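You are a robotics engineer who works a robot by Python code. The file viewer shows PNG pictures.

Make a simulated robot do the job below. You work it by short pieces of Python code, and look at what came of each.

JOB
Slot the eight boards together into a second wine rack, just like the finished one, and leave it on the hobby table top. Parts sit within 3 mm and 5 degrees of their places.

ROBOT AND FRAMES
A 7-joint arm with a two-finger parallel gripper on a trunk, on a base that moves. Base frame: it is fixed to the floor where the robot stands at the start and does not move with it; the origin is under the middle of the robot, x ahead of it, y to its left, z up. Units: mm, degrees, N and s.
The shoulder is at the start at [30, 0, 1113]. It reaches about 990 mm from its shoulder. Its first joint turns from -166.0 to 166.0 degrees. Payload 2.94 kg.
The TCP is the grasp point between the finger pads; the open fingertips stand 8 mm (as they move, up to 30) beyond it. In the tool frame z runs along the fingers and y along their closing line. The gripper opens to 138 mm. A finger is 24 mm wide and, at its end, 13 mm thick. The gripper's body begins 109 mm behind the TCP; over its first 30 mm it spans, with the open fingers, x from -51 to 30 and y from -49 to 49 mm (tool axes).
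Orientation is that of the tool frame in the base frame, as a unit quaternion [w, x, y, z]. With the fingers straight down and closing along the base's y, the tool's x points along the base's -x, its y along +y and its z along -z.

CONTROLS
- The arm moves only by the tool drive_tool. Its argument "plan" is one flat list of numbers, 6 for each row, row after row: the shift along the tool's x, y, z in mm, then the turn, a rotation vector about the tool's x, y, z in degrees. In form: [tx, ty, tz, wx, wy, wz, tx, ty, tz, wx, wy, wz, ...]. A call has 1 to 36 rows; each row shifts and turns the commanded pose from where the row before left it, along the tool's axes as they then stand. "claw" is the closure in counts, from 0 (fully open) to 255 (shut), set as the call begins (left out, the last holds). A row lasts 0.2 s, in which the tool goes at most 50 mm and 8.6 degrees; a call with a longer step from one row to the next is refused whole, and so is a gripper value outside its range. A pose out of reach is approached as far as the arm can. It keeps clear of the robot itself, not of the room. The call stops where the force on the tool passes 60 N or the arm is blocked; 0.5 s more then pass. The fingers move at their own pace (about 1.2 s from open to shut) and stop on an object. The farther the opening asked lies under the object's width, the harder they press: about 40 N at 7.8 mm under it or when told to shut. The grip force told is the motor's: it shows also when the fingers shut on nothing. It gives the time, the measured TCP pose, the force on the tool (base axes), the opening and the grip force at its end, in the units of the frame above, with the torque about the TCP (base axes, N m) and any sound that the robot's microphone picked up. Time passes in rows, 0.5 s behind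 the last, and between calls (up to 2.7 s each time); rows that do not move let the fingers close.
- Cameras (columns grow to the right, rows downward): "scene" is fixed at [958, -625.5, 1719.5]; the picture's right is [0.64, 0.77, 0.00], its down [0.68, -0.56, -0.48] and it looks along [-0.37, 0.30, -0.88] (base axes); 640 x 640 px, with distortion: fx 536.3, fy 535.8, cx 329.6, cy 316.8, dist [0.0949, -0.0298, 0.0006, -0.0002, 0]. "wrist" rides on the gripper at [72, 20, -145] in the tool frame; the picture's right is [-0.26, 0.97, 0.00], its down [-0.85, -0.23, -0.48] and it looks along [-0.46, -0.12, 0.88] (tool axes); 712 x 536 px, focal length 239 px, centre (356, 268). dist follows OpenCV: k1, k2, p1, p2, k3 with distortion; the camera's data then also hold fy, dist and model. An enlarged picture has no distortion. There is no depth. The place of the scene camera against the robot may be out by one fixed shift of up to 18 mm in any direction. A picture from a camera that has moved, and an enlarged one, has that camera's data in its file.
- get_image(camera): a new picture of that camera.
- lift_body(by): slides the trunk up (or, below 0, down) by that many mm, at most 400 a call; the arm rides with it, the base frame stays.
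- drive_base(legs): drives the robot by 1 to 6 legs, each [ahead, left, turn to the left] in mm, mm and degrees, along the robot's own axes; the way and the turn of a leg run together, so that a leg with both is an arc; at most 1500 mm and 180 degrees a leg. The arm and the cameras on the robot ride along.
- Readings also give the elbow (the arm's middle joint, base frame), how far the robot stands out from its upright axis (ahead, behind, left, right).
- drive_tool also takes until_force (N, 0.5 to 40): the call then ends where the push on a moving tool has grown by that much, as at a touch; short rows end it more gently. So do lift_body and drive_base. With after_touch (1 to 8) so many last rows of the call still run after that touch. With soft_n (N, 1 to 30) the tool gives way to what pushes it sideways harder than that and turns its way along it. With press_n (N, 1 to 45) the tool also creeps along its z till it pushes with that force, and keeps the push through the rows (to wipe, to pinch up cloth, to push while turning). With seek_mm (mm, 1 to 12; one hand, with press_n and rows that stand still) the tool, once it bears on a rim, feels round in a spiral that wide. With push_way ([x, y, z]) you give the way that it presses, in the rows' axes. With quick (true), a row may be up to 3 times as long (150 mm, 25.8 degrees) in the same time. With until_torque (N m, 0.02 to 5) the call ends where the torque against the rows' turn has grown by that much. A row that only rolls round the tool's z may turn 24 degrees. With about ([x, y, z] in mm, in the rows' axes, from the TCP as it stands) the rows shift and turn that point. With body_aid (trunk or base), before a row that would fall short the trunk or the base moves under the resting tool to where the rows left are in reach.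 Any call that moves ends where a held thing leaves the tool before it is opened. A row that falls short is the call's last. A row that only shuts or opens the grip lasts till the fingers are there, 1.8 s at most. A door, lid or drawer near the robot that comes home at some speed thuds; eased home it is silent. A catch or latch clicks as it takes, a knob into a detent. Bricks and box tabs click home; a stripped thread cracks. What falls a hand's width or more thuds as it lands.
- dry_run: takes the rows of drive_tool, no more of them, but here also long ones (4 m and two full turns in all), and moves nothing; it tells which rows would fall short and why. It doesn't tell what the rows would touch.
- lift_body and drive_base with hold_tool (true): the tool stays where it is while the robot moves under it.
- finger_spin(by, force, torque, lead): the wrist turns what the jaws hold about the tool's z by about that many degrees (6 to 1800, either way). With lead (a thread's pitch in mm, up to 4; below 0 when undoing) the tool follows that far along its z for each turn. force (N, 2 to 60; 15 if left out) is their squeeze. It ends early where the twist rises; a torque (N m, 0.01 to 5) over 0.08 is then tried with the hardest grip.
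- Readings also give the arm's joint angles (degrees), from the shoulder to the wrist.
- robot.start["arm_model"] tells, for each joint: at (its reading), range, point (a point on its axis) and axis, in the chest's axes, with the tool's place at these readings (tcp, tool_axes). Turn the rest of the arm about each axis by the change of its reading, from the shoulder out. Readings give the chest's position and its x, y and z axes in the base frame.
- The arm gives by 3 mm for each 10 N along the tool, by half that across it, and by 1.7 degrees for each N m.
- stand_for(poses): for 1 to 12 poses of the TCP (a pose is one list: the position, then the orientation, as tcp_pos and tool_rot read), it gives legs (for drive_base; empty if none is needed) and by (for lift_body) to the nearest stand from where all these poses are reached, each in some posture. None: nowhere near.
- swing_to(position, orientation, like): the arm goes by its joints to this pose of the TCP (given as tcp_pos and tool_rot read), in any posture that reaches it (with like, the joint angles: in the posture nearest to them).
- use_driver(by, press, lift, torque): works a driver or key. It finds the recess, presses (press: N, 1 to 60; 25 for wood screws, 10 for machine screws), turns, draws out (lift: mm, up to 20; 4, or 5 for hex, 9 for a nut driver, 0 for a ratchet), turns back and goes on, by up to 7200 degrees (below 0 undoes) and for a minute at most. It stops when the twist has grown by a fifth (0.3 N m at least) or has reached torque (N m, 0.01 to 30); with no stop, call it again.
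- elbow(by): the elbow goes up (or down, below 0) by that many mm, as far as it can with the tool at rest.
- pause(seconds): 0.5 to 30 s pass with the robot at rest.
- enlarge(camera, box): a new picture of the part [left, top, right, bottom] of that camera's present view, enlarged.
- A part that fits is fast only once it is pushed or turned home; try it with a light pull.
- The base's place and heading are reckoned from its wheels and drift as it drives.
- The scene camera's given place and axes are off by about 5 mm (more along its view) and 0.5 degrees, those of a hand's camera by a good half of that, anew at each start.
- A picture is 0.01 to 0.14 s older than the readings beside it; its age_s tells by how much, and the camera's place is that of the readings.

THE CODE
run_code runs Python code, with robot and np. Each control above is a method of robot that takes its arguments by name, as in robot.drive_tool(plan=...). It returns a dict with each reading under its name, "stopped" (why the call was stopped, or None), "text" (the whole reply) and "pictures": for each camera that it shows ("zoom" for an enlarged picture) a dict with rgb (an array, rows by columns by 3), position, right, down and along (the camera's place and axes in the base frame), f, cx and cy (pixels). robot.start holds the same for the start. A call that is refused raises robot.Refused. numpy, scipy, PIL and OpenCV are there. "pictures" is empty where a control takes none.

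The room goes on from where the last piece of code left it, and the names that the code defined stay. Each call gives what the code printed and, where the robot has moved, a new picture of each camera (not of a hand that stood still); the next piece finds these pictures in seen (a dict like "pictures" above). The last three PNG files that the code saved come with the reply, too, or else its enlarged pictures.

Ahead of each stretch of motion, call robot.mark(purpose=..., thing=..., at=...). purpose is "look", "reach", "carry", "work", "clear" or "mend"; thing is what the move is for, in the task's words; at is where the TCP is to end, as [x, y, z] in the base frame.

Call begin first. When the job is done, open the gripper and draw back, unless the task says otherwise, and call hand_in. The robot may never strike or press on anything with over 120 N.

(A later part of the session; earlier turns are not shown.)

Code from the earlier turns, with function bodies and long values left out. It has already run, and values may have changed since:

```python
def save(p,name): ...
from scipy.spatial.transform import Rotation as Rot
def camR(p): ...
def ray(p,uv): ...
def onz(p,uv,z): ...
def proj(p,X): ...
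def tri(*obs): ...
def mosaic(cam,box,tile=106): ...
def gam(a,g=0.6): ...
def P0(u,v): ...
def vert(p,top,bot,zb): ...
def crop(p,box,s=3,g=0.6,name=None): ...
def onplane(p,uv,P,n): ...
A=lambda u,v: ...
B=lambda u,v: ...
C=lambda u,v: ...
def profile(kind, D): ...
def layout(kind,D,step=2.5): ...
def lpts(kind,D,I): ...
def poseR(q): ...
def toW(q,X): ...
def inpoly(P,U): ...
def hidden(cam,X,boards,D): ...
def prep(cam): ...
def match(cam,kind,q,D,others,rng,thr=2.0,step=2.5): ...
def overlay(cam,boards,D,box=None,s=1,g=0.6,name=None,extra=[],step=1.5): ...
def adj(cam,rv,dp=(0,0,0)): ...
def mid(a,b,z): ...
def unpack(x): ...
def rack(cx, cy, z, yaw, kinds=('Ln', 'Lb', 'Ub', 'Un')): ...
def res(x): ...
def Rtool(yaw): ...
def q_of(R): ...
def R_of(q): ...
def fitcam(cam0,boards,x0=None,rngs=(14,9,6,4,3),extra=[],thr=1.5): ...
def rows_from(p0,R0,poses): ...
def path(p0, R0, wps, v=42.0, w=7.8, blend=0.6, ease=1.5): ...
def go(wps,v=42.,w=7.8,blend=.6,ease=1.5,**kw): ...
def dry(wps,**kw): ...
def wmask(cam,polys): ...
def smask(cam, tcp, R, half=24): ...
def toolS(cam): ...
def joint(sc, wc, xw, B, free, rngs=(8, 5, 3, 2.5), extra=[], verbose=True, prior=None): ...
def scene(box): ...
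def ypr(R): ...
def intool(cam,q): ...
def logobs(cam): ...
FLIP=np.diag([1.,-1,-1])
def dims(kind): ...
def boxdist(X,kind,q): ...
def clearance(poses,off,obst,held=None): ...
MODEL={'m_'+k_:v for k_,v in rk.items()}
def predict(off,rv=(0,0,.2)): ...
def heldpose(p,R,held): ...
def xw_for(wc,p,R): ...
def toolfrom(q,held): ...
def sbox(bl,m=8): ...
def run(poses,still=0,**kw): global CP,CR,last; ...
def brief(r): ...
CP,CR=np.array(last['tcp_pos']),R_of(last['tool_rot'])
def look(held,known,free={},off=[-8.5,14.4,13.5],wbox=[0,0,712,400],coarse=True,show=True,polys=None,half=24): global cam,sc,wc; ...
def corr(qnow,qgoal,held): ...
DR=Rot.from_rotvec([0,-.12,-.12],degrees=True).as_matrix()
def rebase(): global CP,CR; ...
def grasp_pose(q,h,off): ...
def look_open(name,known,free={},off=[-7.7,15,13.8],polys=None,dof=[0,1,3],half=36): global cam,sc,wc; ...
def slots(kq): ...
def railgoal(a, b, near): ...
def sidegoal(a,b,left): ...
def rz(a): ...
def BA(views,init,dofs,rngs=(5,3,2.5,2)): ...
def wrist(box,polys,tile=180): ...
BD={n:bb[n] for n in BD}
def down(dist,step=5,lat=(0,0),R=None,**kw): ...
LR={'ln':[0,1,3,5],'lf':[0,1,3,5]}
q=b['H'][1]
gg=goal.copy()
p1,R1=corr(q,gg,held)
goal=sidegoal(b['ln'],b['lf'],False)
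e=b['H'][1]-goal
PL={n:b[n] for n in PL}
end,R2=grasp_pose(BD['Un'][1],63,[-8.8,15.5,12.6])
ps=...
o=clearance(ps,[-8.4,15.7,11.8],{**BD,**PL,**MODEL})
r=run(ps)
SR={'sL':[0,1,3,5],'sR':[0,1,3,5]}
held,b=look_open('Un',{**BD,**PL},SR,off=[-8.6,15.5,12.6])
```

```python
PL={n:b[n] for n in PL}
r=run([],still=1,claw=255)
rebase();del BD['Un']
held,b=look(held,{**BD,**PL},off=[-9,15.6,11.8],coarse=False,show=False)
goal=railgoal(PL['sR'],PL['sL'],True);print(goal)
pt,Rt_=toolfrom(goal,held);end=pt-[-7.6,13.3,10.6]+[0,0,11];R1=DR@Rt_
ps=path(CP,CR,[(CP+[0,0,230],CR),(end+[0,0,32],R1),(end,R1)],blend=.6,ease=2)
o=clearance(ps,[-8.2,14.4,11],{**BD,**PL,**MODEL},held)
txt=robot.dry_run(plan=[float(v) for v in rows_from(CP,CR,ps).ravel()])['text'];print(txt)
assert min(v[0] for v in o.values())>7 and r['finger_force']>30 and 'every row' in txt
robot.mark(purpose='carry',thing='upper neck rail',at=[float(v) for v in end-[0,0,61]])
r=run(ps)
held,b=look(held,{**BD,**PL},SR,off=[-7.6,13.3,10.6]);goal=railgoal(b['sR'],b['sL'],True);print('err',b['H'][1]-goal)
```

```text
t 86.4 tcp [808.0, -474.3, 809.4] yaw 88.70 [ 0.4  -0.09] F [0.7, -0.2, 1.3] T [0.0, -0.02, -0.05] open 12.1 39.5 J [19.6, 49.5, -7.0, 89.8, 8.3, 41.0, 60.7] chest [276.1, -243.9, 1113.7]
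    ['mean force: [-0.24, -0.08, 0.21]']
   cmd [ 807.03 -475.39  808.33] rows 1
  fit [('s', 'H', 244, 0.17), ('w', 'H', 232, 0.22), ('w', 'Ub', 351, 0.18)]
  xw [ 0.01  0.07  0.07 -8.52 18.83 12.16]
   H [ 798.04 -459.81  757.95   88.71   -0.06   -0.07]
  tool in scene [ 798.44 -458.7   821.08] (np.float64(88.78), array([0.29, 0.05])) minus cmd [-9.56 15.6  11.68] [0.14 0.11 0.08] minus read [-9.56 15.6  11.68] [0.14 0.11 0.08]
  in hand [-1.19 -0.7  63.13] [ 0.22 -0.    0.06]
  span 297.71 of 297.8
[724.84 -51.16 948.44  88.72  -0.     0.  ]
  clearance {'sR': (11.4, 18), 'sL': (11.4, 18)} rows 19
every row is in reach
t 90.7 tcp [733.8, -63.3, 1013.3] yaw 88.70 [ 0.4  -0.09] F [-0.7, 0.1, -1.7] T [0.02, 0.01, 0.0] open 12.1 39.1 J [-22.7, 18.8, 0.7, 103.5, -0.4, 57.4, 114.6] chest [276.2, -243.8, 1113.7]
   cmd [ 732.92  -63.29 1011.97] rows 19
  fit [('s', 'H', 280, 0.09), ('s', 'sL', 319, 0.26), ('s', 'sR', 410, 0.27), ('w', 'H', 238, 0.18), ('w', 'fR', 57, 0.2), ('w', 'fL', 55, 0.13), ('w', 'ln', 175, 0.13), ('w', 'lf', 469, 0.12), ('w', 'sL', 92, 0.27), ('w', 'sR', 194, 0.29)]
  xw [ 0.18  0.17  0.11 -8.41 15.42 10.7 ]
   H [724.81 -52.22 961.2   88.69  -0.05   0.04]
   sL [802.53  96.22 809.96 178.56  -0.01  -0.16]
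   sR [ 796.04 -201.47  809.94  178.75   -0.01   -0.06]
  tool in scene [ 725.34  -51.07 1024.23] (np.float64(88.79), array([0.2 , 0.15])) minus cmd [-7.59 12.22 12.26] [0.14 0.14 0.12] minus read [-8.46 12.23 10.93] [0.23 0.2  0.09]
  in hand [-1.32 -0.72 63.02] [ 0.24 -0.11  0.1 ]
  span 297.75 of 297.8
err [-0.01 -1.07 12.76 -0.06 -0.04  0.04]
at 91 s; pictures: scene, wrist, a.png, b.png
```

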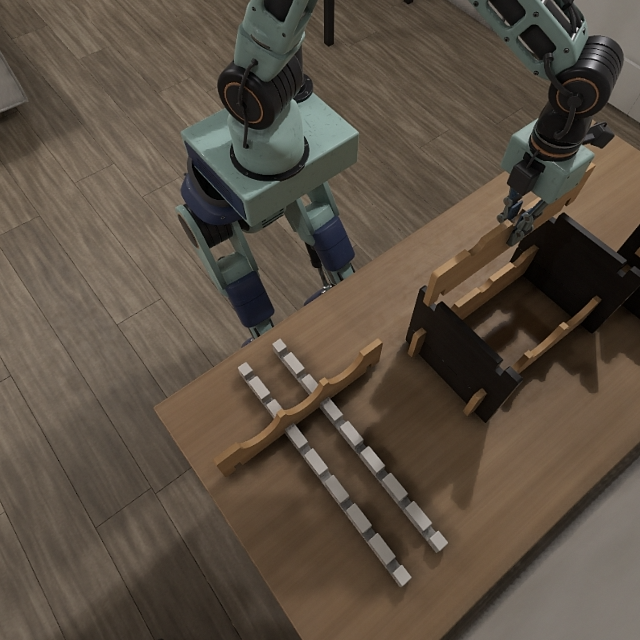

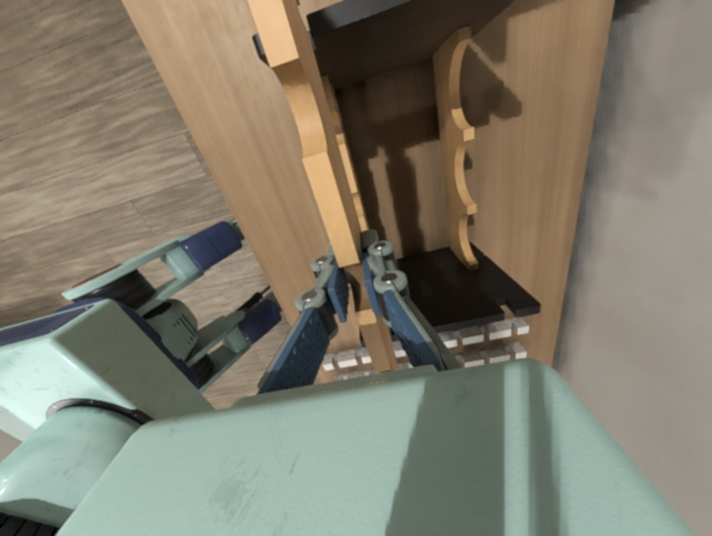

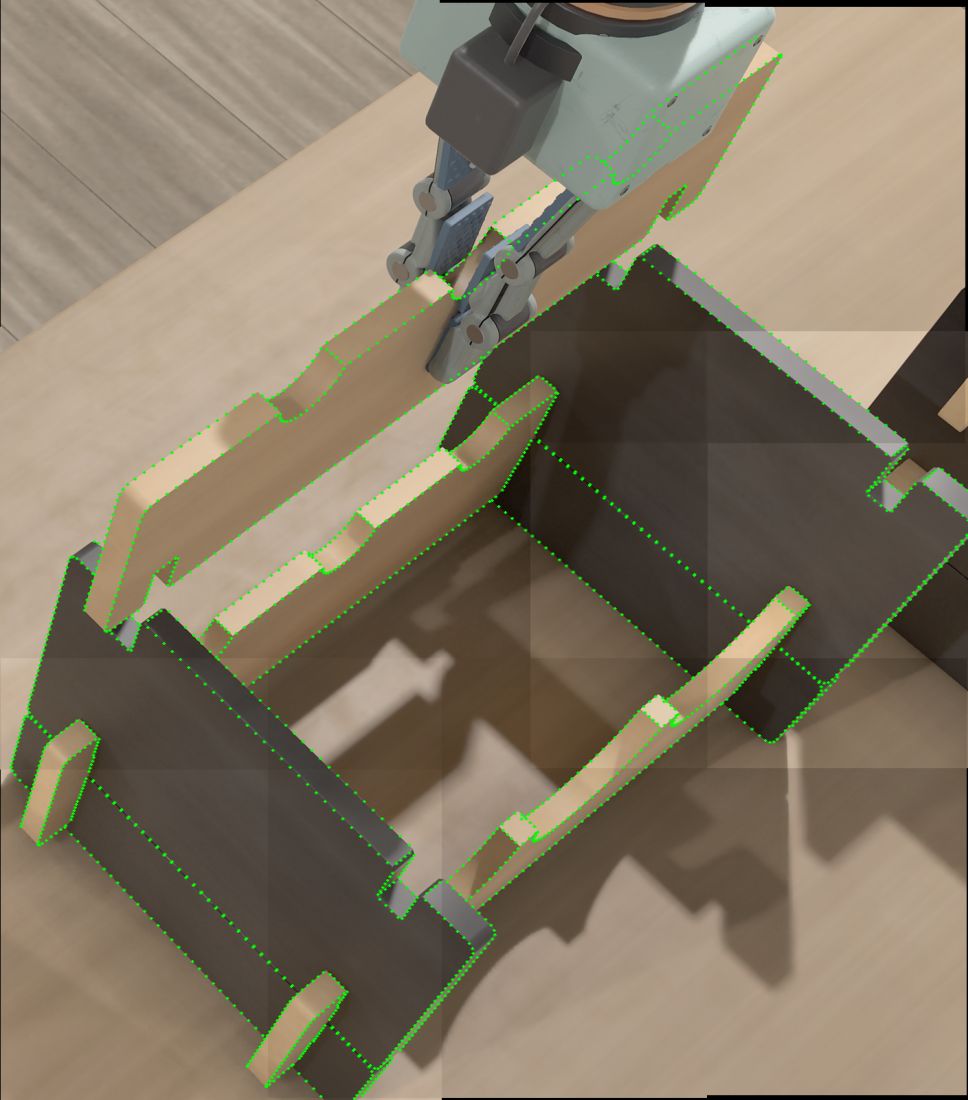

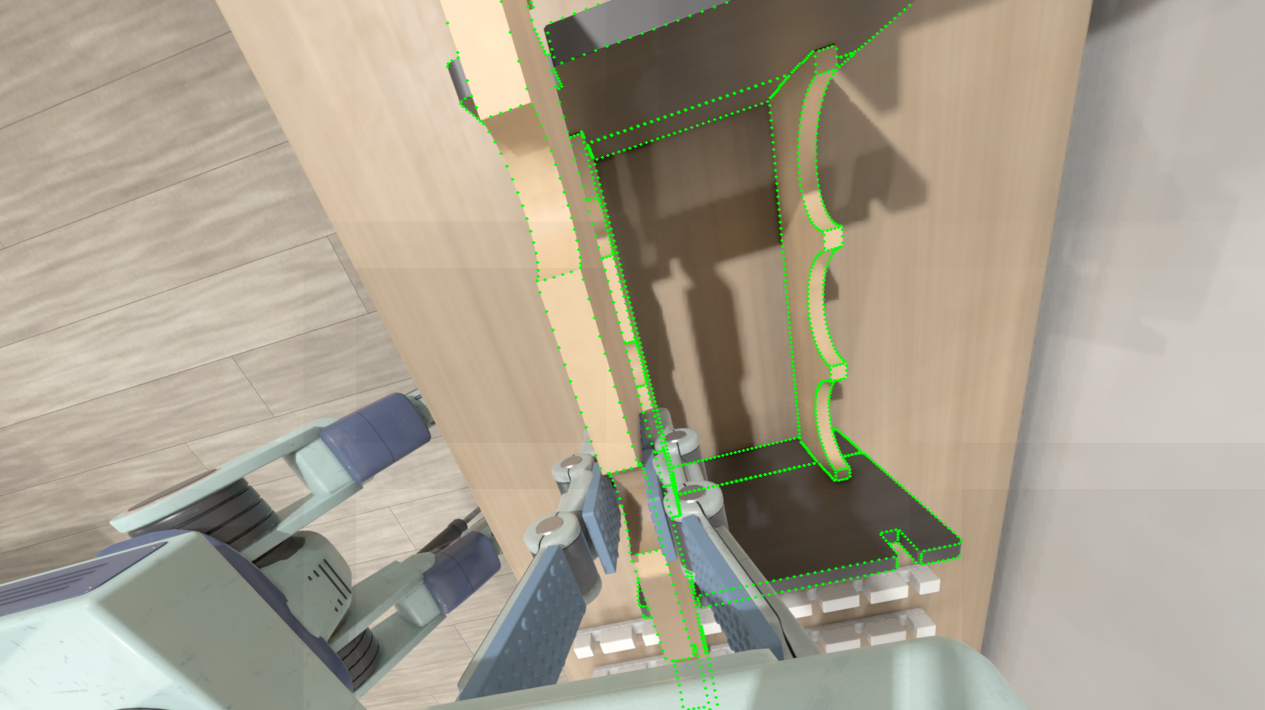

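```python
e=b['H'][1]-goal
r=run([(CP+[-e[0],-e[1],-6],CR),(CP+[-e[0],-e[1],2.5-e[2]],CR)])
held,b=look(held,{**BD,**PL},SR,off=[-8,12.8,10.9],coarse=False,show=False);goal=railgoal(b['sR'],b['sL'],True);e=b['H'][1]-goal;print('err',e)
if max(abs(e[:2]))<.9 and abs(e[3])*2.6+abs(e[0])<1.2:
    robot.mark(purpose='work',thing='upper neck rail',at=[733,-62,951])
    r=down(e[2]+50.05+5,lat=-e[:2]*.6,until_force=16)
    held,b=look(held,{**BD,**PL},SR,off=[-8,12.8,10.9]);print('err',b['H'][1]-goal)
```

```text
t 91.6 tcp [732.4, -62.3, 1002.0] yaw 88.70 [ 0.4  -0.09] F [-0.5, 0.7, -2.4] T [0.01, 0.0, -0.02] open 12.1 39.8 J [-22.8, 19.7, 0.6, 104.3, -0.4, 55.8, 114.7] chest [276.2, -243.8, 1113.7]
   cmd [ 732.93  -62.22 1001.71] rows 2
  fit [('s', 'H', 301, 0.09), ('s', 'sL', 320, 0.26), ('s', 'sR', 403, 0.28), ('w', 'H', 238, 0.2), ('w', 'fR', 56, 0.21), ('w', 'fL', 51, 0.15), ('w', 'ln', 172, 0.14), ('w', 'lf', 465, 0.12), ('w', 'sL', 86, 0.22), ('w', 'sR', 205, 0.27)]
  xw [ 0.16  0.23  0.14 -6.28 16.8  10.53]
   H [724.8  -51.52 950.57  88.67  -0.06   0.04]
   sL [802.54  96.17 809.96 178.55  -0.01  -0.14]
   sR [ 796.04 -201.46  809.94  178.76   -0.01   -0.07]
  tool in scene [ 725.32  -50.37 1013.56] (np.float64(88.77), array([0.2 , 0.15])) minus cmd [-7.61 11.85 11.84] [0.15 0.15 0.1 ] minus read [-7.08 11.93 11.56] [0.24 0.21 0.07]
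  in hand [-1.33 -0.71 62.98] [ 0.23 -0.1   0.1 ]
  span 297.8 of 297.8
err [-0.03 -0.37  2.12 -0.08 -0.05  0.04]
t 94.2 tcp [732.9, -62.2, 951.6] yaw 88.62 [ 0.32 -0.  ] F [-2.0, 0.3, 11.7] T [-0.1, 0.1, 0.02] open 12.1 40.1 J [-20.9, 24.2, 2.9, 107.3, -1.8, 48.2, 115.8] chest [274.9, -244.8, 1114.3]
   cmd [732.95 -61.99 944.54] rows 12
  fit [('s', 'H', 222, 0.08), ('s', 'sL', 294, 0.26), ('s', 'sR', 397, 0.27), ('w', 'H', 213, 0.2), ('w', 'fR', 58, 0.25), ('w', 'fL', 70, 0.17), ('w', 'ln', 146, 0.11), ('w', 'lf', 459, 0.14), ('w', 'sL', 77, 0.09), ('w', 'sR', 151, 0.4)]
  xw [ 0.24  0.16  0.2  -7.47 15.83 11.09]
   H [725.   -51.49 898.98  88.65  -0.08  -0.12]
   sL [802.54  96.09 809.96 178.57  -0.01  -0.06]
   sR [ 796.04 -201.51  809.94  178.77   -0.01   -0.07]
  tool in scene [725.35 -50.4  962.  ] (np.float64(88.77), array([0.36, 0.13])) minus cmd [-7.6  11.59 17.46] [ 0.12 -0.02  0.11] minus read [-7.55 11.8  10.4 ] [ 0.13 -0.04  0.15]
  in hand [-1.24 -0.72 63.01] [ 0.23 -0.05  0.12]
err [  0.17  -0.34 -49.46  -0.1   -0.08  -0.12]
at 94 s; pictures: scene, wrist, a.png, b.png
```

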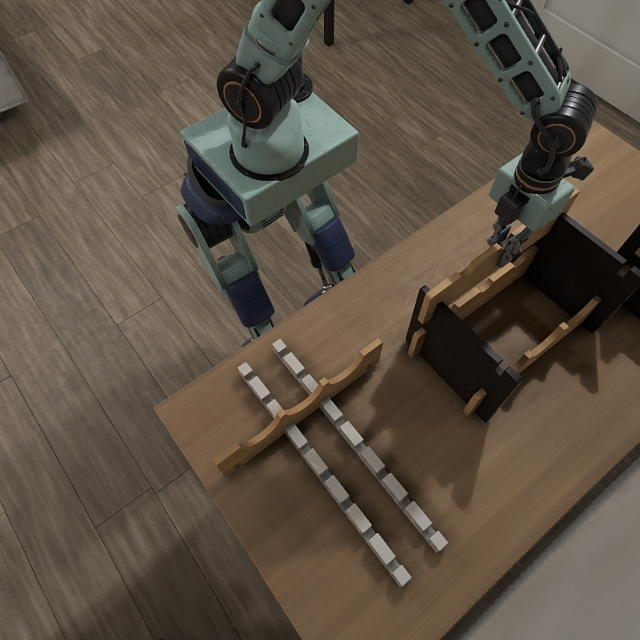

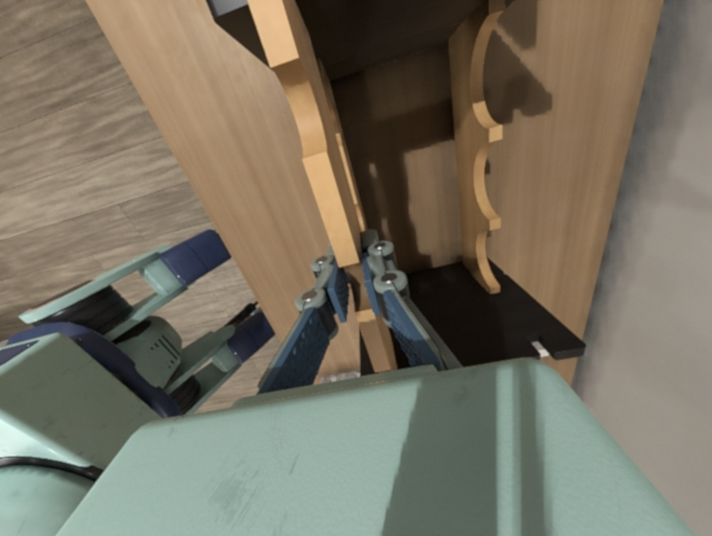

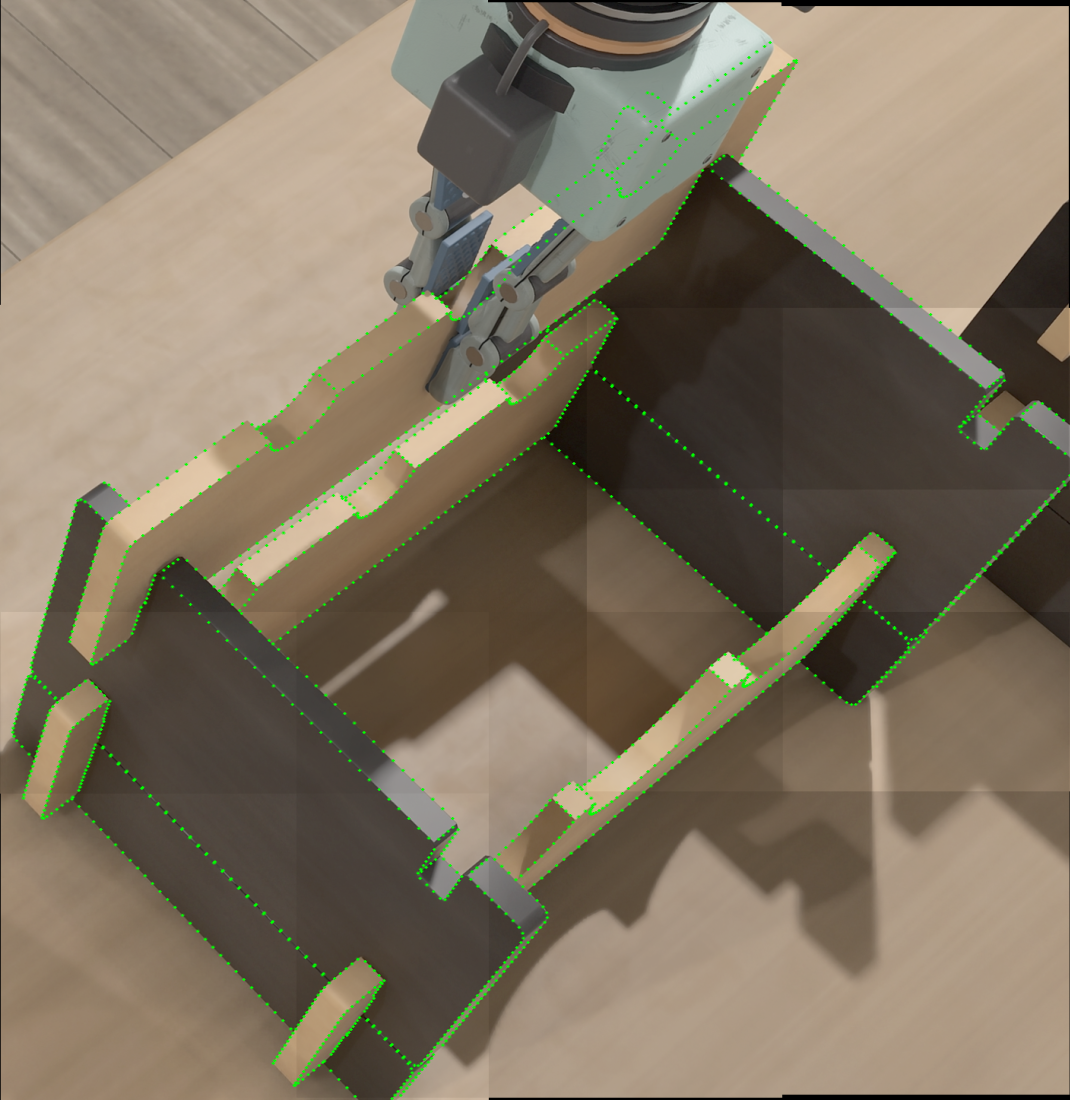

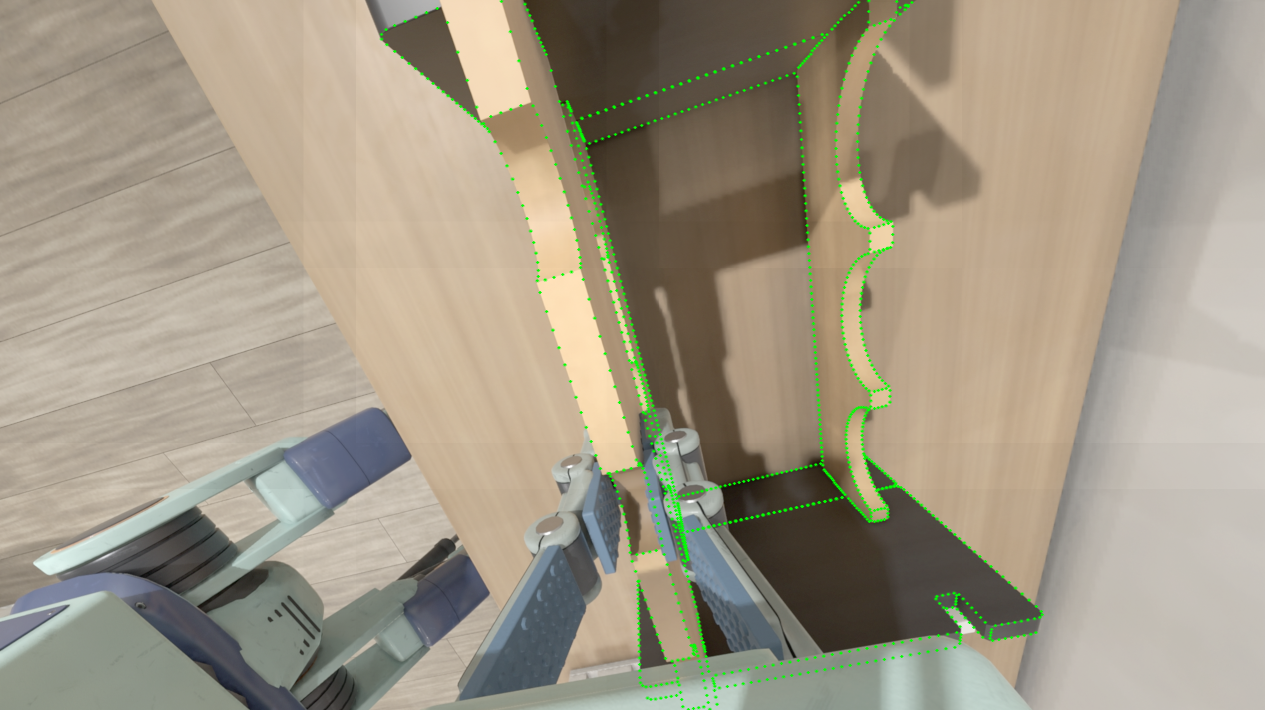

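```python
PL={n:b[n] for n in PL};PL['un']=b['H']
robot.mark(purpose='clear',thing='upper neck rail',at=[733,-62,1040])
r=run([(CP+[0,0,5.5],CR)],still=1,claw=185)
if r['opening']<30: r=run([],still=1)
rebase()
end,R2=grasp_pose(BD['Ub'][1],48.5,[-8,15.3,12.6])
ps=path(CP,CR,[(CP+[0,0,98],CR),([712,-300,1035],R2),(np.r_[end[:2],915],R2),(end,R2)],blend=.6,ease=2.2)
o=clearance(ps,[-7.8,13.5,11.5],{**BD,**PL,**MODEL})
assert min(v[0] for v in o.values())>7
robot.mark(purpose='reach',thing='upper wide-scallop rail',at=[float(v) for v in end])
r=run(ps)
held,b=look_open('Ub',{**BD,**PL},{**SR,'un':[0,1,3,5]},off=[-8,15.3,12.6])
```

```text
t 94.8 tcp [733.0, -63.0, 950.1] yaw 88.54 [ 0.16 -0.  ] F [-0.4, 0.4, 0.5] T [-0.02, -0.02, 0.02] open 38.6 0.1 J [-20.8, 24.2, 3.0, 107.3, -1.6, 48.3, 115.7] chest [276.0, -244.4, 1114.3]
   cmd [732.95 -61.99 950.04] rows 2
  clearance {'un': (12.7, 1), 'Ub': (12.2, 16)} rows 19
t 99.0 tcp [690.8, -472.3, 791.9] yaw 88.54 [0.   0.16] F [0.2, -0.4, 0.0] T [0.01, 0.03, 0.03] open 38.6 0.1 J [23.0, 41.5, -9.1, 112.6, 13.8, 26.9, 48.9] chest [276.2, -244.4, 1114.5]
   cmd [ 691.08 -472.65  793.83] rows 19
  fit [('s', 'Ub', 360, 0.18), ('s', 'sL', 346, 0.31), ('s', 'sR', 401, 0.27), ('s', 'un', 465, 0.09), ('w', 'Ub', 324, 0.14)]
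  xw [ 0.14  0.35  0.1  -7.33 19.75 11.58]
   Ub [ 682.45 -457.29  757.93   88.77    0.     -0.05]
   sL [802.55  95.82 809.96 178.61  -0.01   0.01]
   sR [ 796.11 -201.5   809.94  178.76   -0.01   -0.06]
   un [724.98 -51.48 898.98  88.66  -0.08  -0.03]
  tool in scene [ 683.64 -456.72  804.56] (np.float64(88.74), array([-0.04,  0.19])) minus cmd [-7.43 15.93 10.73] [0.19 0.16 0.12] minus read [-7.16 15.58 12.66] [0.02 0.04 0.2 ]
  in hand [-0.75 -1.14 46.63] [-0.09 -0.19 -0.02]
at 99 s; pictures: scene, wrist, a.png
```

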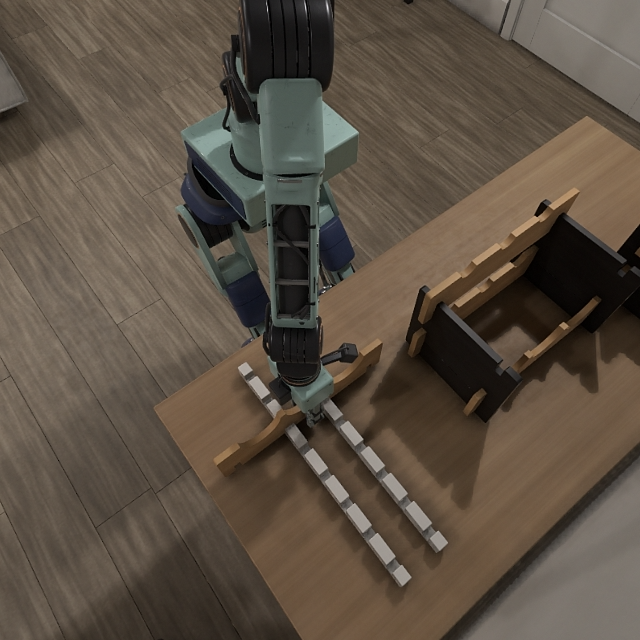

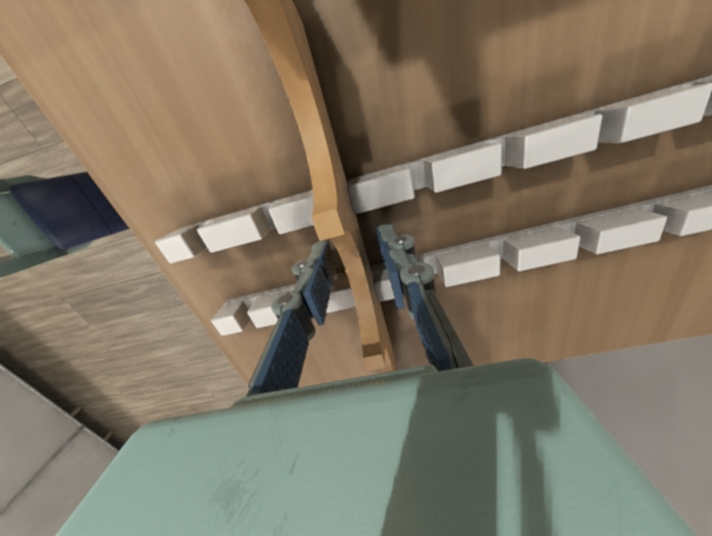

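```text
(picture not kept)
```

```python
PL={n:b[n] for n in PL};qU=b['Ub'][1]
r=run([(CP+[-.4,0,0],CR)],still=1,claw=255)
if r['finger_force']<30: r=run([],still=1)
rebase();del BD['Ub']
held=('Ub',np.array([-.7,-.6,46.7]),Rot.from_rotvec([0,-.19,0.05],degrees=True).as_matrix()@FLIP)
goal=railgoal(PL['sR'],PL['sL'],False);print(goal)
pt,Rt_=toolfrom(goal,held);end=pt-[-9.2,12.6,10.8]+[0,0,11];R1=DR@Rt_
ps=path(CP,CR,[(CP+[0,0,85],CR),(CP+[135,0,232],CR),(end+[0,0,32],R1),(end,R1)],blend=.6,ease=2)
o=clearance(ps,[-8.2,14,11.5],{**BD,**PL,**MODEL},held);print([np.round(p-CP,1) for p,_ in ps[:4]])
txt=robot.dry_run(plan=[float(v) for v in rows_from(CP,CR,ps).ravel()])['text'];print(txt)
assert min(v[0] for v in o.values())>7 and r['finger_force']>30 and 'every row' in txt
robot.mark(purpose='carry',thing='upper wide-scallop rail',at=[float(v) for v in end-[0,0,61]])
r=run(ps)
held,b=look(held,{**BD,**PL},SR,off=[-9.2,12.6,10.8]);goal=railgoal(b['sR'],b['sL'],False);print('err',b['H'][1]-goal)
```

```text
t 100.1 tcp [690.6, -472.1, 791.8] yaw 88.54 [0.   0.16] F [-0.1, -0.1, 0.4] T [0.01, 0.02, 0.0] open 11.9 39.9 J [23.0, 41.5, -9.1, 112.6, 13.8, 26.9, 49.0] chest [276.2, -244.4, 1114.5]
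   cmd [ 690.68 -472.65  793.83] rows 2
  span 297.36 of 297.8
[873.85 -54.62 948.41  88.76  -0.     0.  ]
  clearance {'sL': (11.7, 19), 'sR': (11.7, 19)} rows 20
[array([ 0. ,  0. , 10.1]), array([ 0.3,  0. , 40.2]), array([ 5.5,  0. , 78.6]), array([ 25. ,   0. , 111.3])]
every row is in reach
t 104.6 tcp [884.7, -65.5, 997.7] yaw 88.54 [0.   0.16] F [-0.1, -0.2, -1.5] T [-0.01, 0.01, 0.04] open 11.9 39.7 J [-21.8, 41.8, -7.6, 69.0, 5.6, 69.4, 105.2] chest [276.4, -244.2, 1114.5]
   cmd [883.66 -66.69 995.31] rows 20
  fit [('s', 'H', 260, 0.25), ('s', 'sL', 142, 0.18), ('s', 'sR', 351, 0.22), ('w', 'H', 270, 0.29), ('w', 'fR', 7, 0.34), ('w', 'fL', 67, 0.15), ('w', 'ln', 334, 0.15), ('w', 'lf', 193, 0.29), ('w', 'sL', 187, 0.27), ('w', 'sR', 58, 0.17), ('w', 'un', 360, 0.22)]
  xw [ 0.21  0.06  0.18 -8.33 14.95 10.64]
   H [874.61 -53.4  961.7   88.62  -0.12  -0.32]
   sL [802.61  96.19 809.96 178.65  -0.01  -0.13]
   sR [ 796.05 -201.47  809.94  178.74   -0.01   -0.1 ]
  tool in scene [ 875.06  -52.96 1007.93] (np.float64(88.72), array([0.1 , 0.29])) minus cmd [-8.6  13.73 12.62] [0.09 0.03 0.03] minus read [-9.64 12.54 10.23] [ 0.12 -0.1   0.18]
  in hand [-0.68 -0.52 46.23] [-0.22 -0.16  0.09]
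  span 297.54 of 297.8
err [ 0.76  1.22 13.29 -0.11 -0.12 -0.32]
at 105 s; pictures: scene, wrist, a.png, b.png
```

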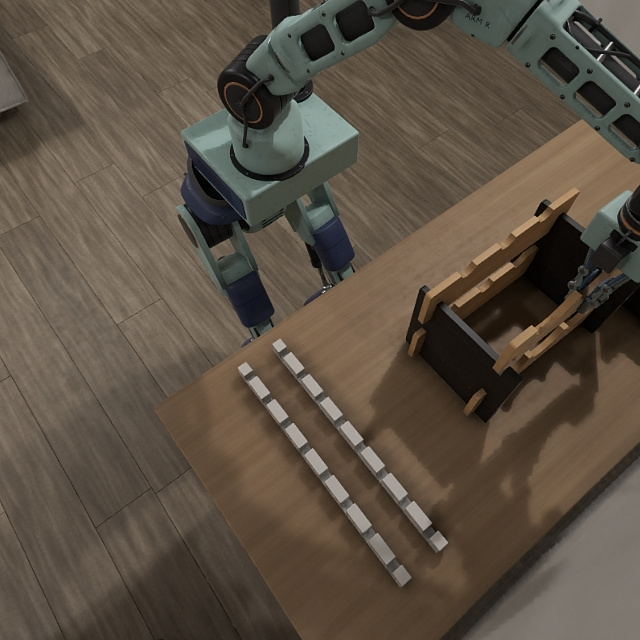

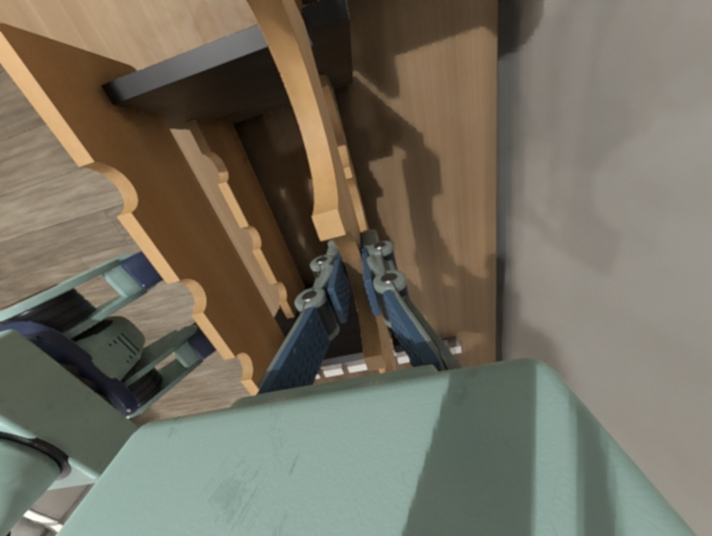

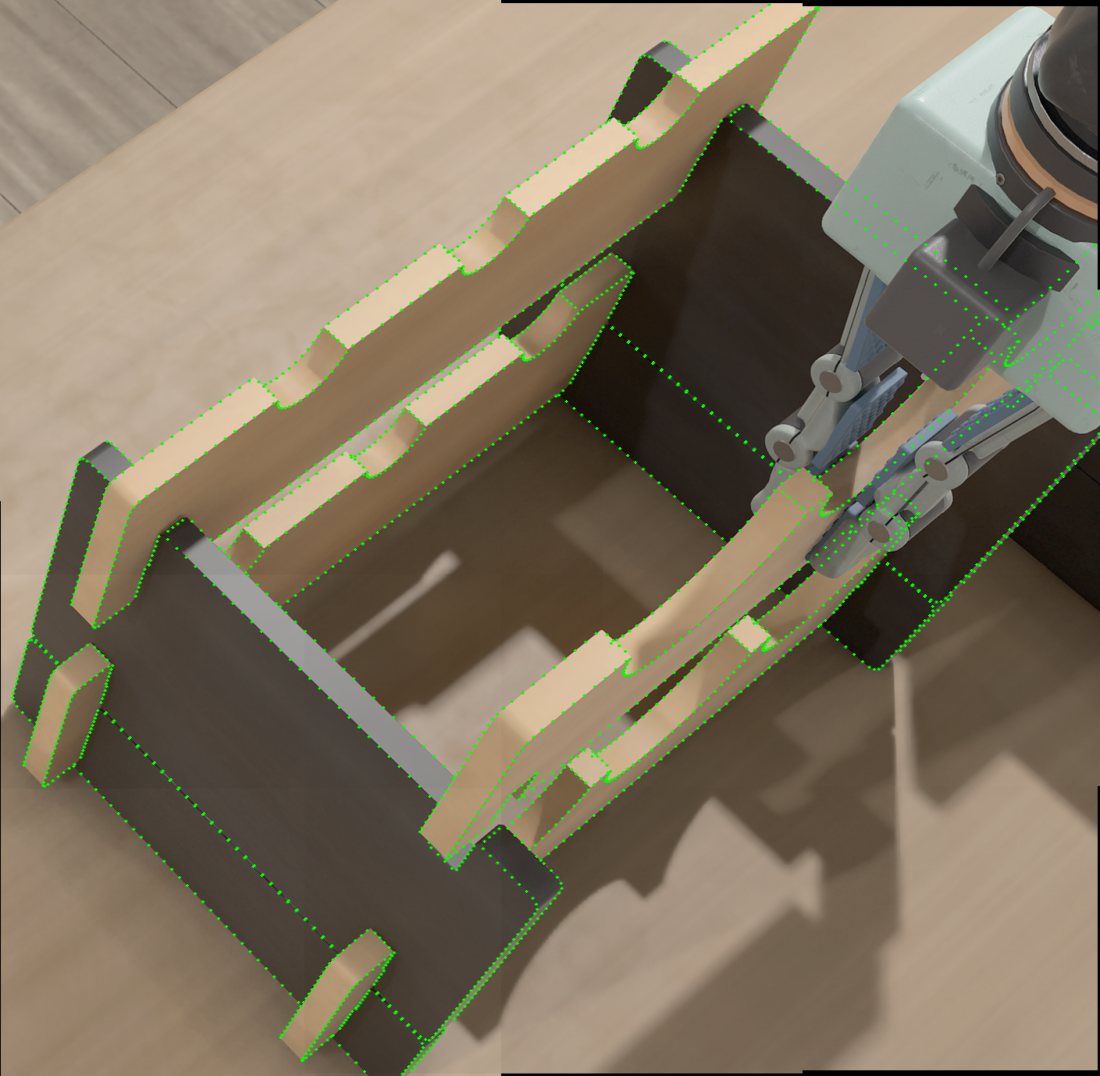

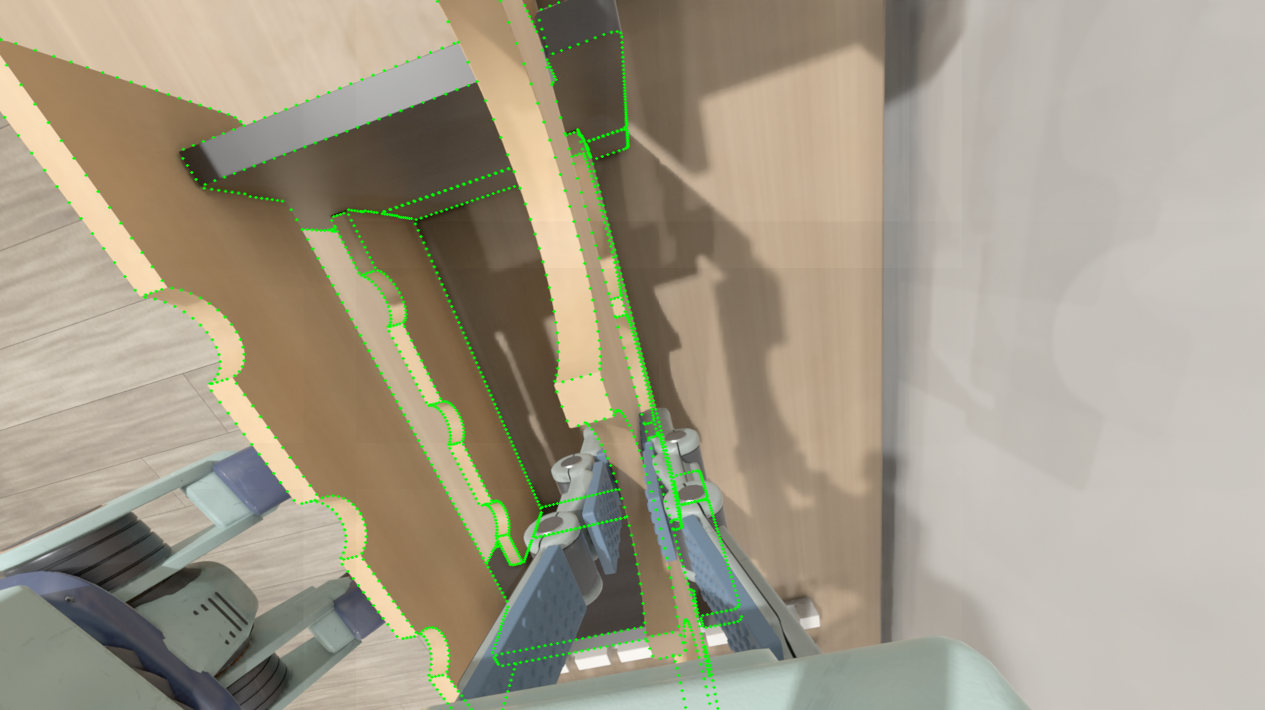

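```python
e=b['H'][1]-goal;R1=rz(.08)@CR
r=run([(CP+[-e[0],-e[1],-6],R1),(CP+[-e[0],-e[1],2.8-e[2]],R1)])
held,b=look(held,{**BD,**PL},SR,off=[-9.3,12.6,10.6],coarse=False,show=False);goal=railgoal(b['sR'],b['sL'],False);e=b['H'][1]-goal;print('err',e)
if max(abs(e[:2]))<.9 and abs(e[3])*2.6+abs(e[0])<1.3:
    robot.mark(purpose='work',thing='upper wide-scallop rail',at=[883,-67,935])
    r=down(e[2]+49.5+6,lat=-e[:2]*.6,until_force=16)
    held,b=look(held,{**BD,**PL},SR,off=[-9.3,12.6,10.6]);print('err',b['H'][1]-goal)
```

```text
t 105.4 tcp [883.2, -67.0, 985.4] yaw 88.54 [0.   0.16] F [-0.4, -0.5, -1.8] T [0.0, -0.02, 0.01] open 11.9 40.3 J [-21.7, 42.2, -7.7, 70.3, 5.7, 67.7, 104.9] chest [276.3, -244.3, 1114.5]
   cmd [882.9  -67.9  984.82] rows 2
  fit [('s', 'H', 260, 0.22), ('s', 'sL', 133, 0.19), ('s', 'sR', 350, 0.24), ('w', 'H', 267, 0.29), ('w', 'fR', 5, 0.37), ('w', 'fL', 67, 0.14), ('w', 'ln', 340, 0.14), ('w', 'lf', 193, 0.26), ('w', 'sL', 193, 0.3), ('w', 'sR', 67, 0.15), ('w', 'un', 341, 0.23)]
  xw [ 0.22  0.21  0.09 -9.33 15.47 10.51]
   H [873.91 -55.86 950.36  88.61  -0.13  -0.37]
   sL [802.59  96.2  809.96 178.64  -0.01  -0.14]
   sR [ 796.06 -201.49  809.94  178.74   -0.01   -0.1 ]
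  tool in scene [874.32 -55.45 996.61] (np.float64(88.7), array([0.13, 0.28])) minus cmd [-8.58 12.46 11.79] [ 0.09 -0.01 -0.07] minus read [-8.88 11.55 11.21] [ 0.12 -0.13  0.16]
  in hand [-0.65 -0.51 46.24] [-0.24 -0.15  0.1 ]
  span 297.53 of 297.8
err [ 0.07 -1.23  1.96 -0.14 -0.13 -0.37]
at 105 s; pictures: scene, wrist, a.png
```

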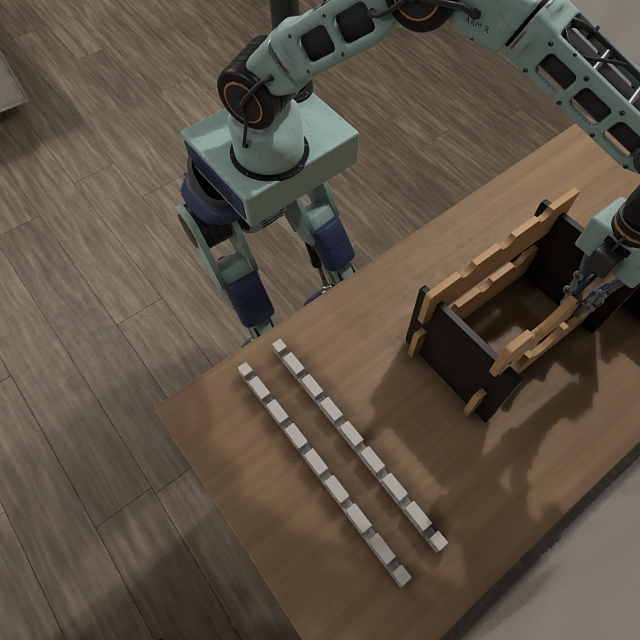

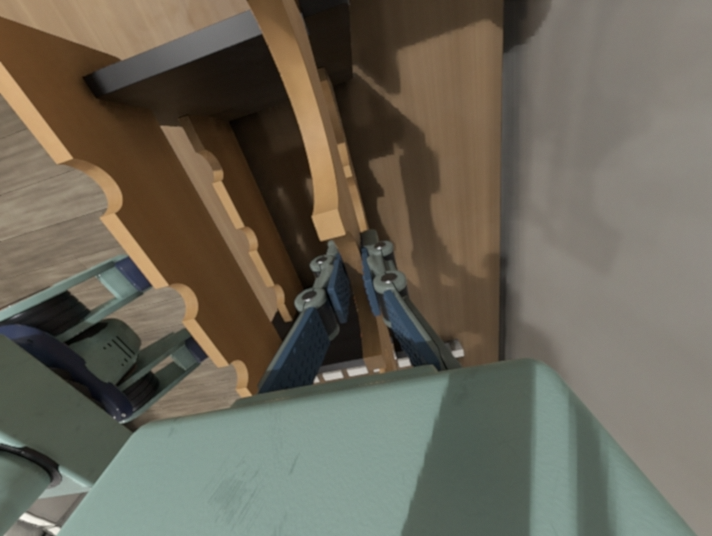

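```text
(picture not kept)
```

```python
robot.mark(purpose='work',thing='upper wide-scallop rail',at=[883,-67,935])
r=run([(CP+[0,.6,-d_],CR) for d_ in (1,3,6,10,15,20,25,30,35,40,45,50,54,57)],until_force=16)
held,b=look(held,{**BD,**PL},{**SR,'un':[0,1,2,3,5]},off=[-9.3,12.3,10.8]);print('err',b['H'][1]-goal)
```

```text
t 108.4 tcp [883.4, -68.1, 934.8] yaw 88.70 [0.25 0.24] F [1.1, -1.2, 7.0] T [-0.03, 0.1, 0.04] open 11.9 39.8 J [-21.8, 45.5, -7.5, 73.4, 6.2, 61.3, 104.6] chest [275.7, -244.6, 1114.7]
   cmd [882.9  -67.3  927.82] rows 14
  fit [('s', 'H', 238, 0.2), ('s', 'sL', 71, 0.2), ('s', 'sR', 359, 0.25), ('s', 'un', 465, 0.11), ('w', 'H', 255, 0.29), ('w', 'fR', 5, 0.48), ('w', 'fL', 81, 0.17), ('w', 'ln', 334, 0.17), ('w', 'lf', 172, 0.4), ('w', 'sL', 138, 0.3), ('w', 'sR', 18, 0.41), ('w', 'un', 210, 0.22)]
  xw [ 0.15  0.18  0.1  -9.18 16.43  9.71]
   H [873.38 -53.99 898.72  88.72  -0.13  -0.23]
   sL [802.35  96.36 809.96 178.81  -0.01  -0.08]
   sR [ 795.81 -201.46  809.94  178.75   -0.01   -0.11]
   un [724.57 -51.   898.43  88.64  -0.08  -0.01]
  tool in scene [873.8  -53.54 944.93] (np.float64(88.79), array([0.21, 0.23])) minus cmd [-9.1  13.76 17.11] [ 0.04 -0.09  0.02] minus read [-9.6  14.56 10.13] [-0.01  0.03  0.09]
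  in hand [-0.64 -0.58 46.2 ] [-0.02 -0.11  0.07]
err [ -0.46   0.65 -49.69  -0.02  -0.12  -0.23]
at 108 s; pictures: scene, wrist, a.png, b.png
```

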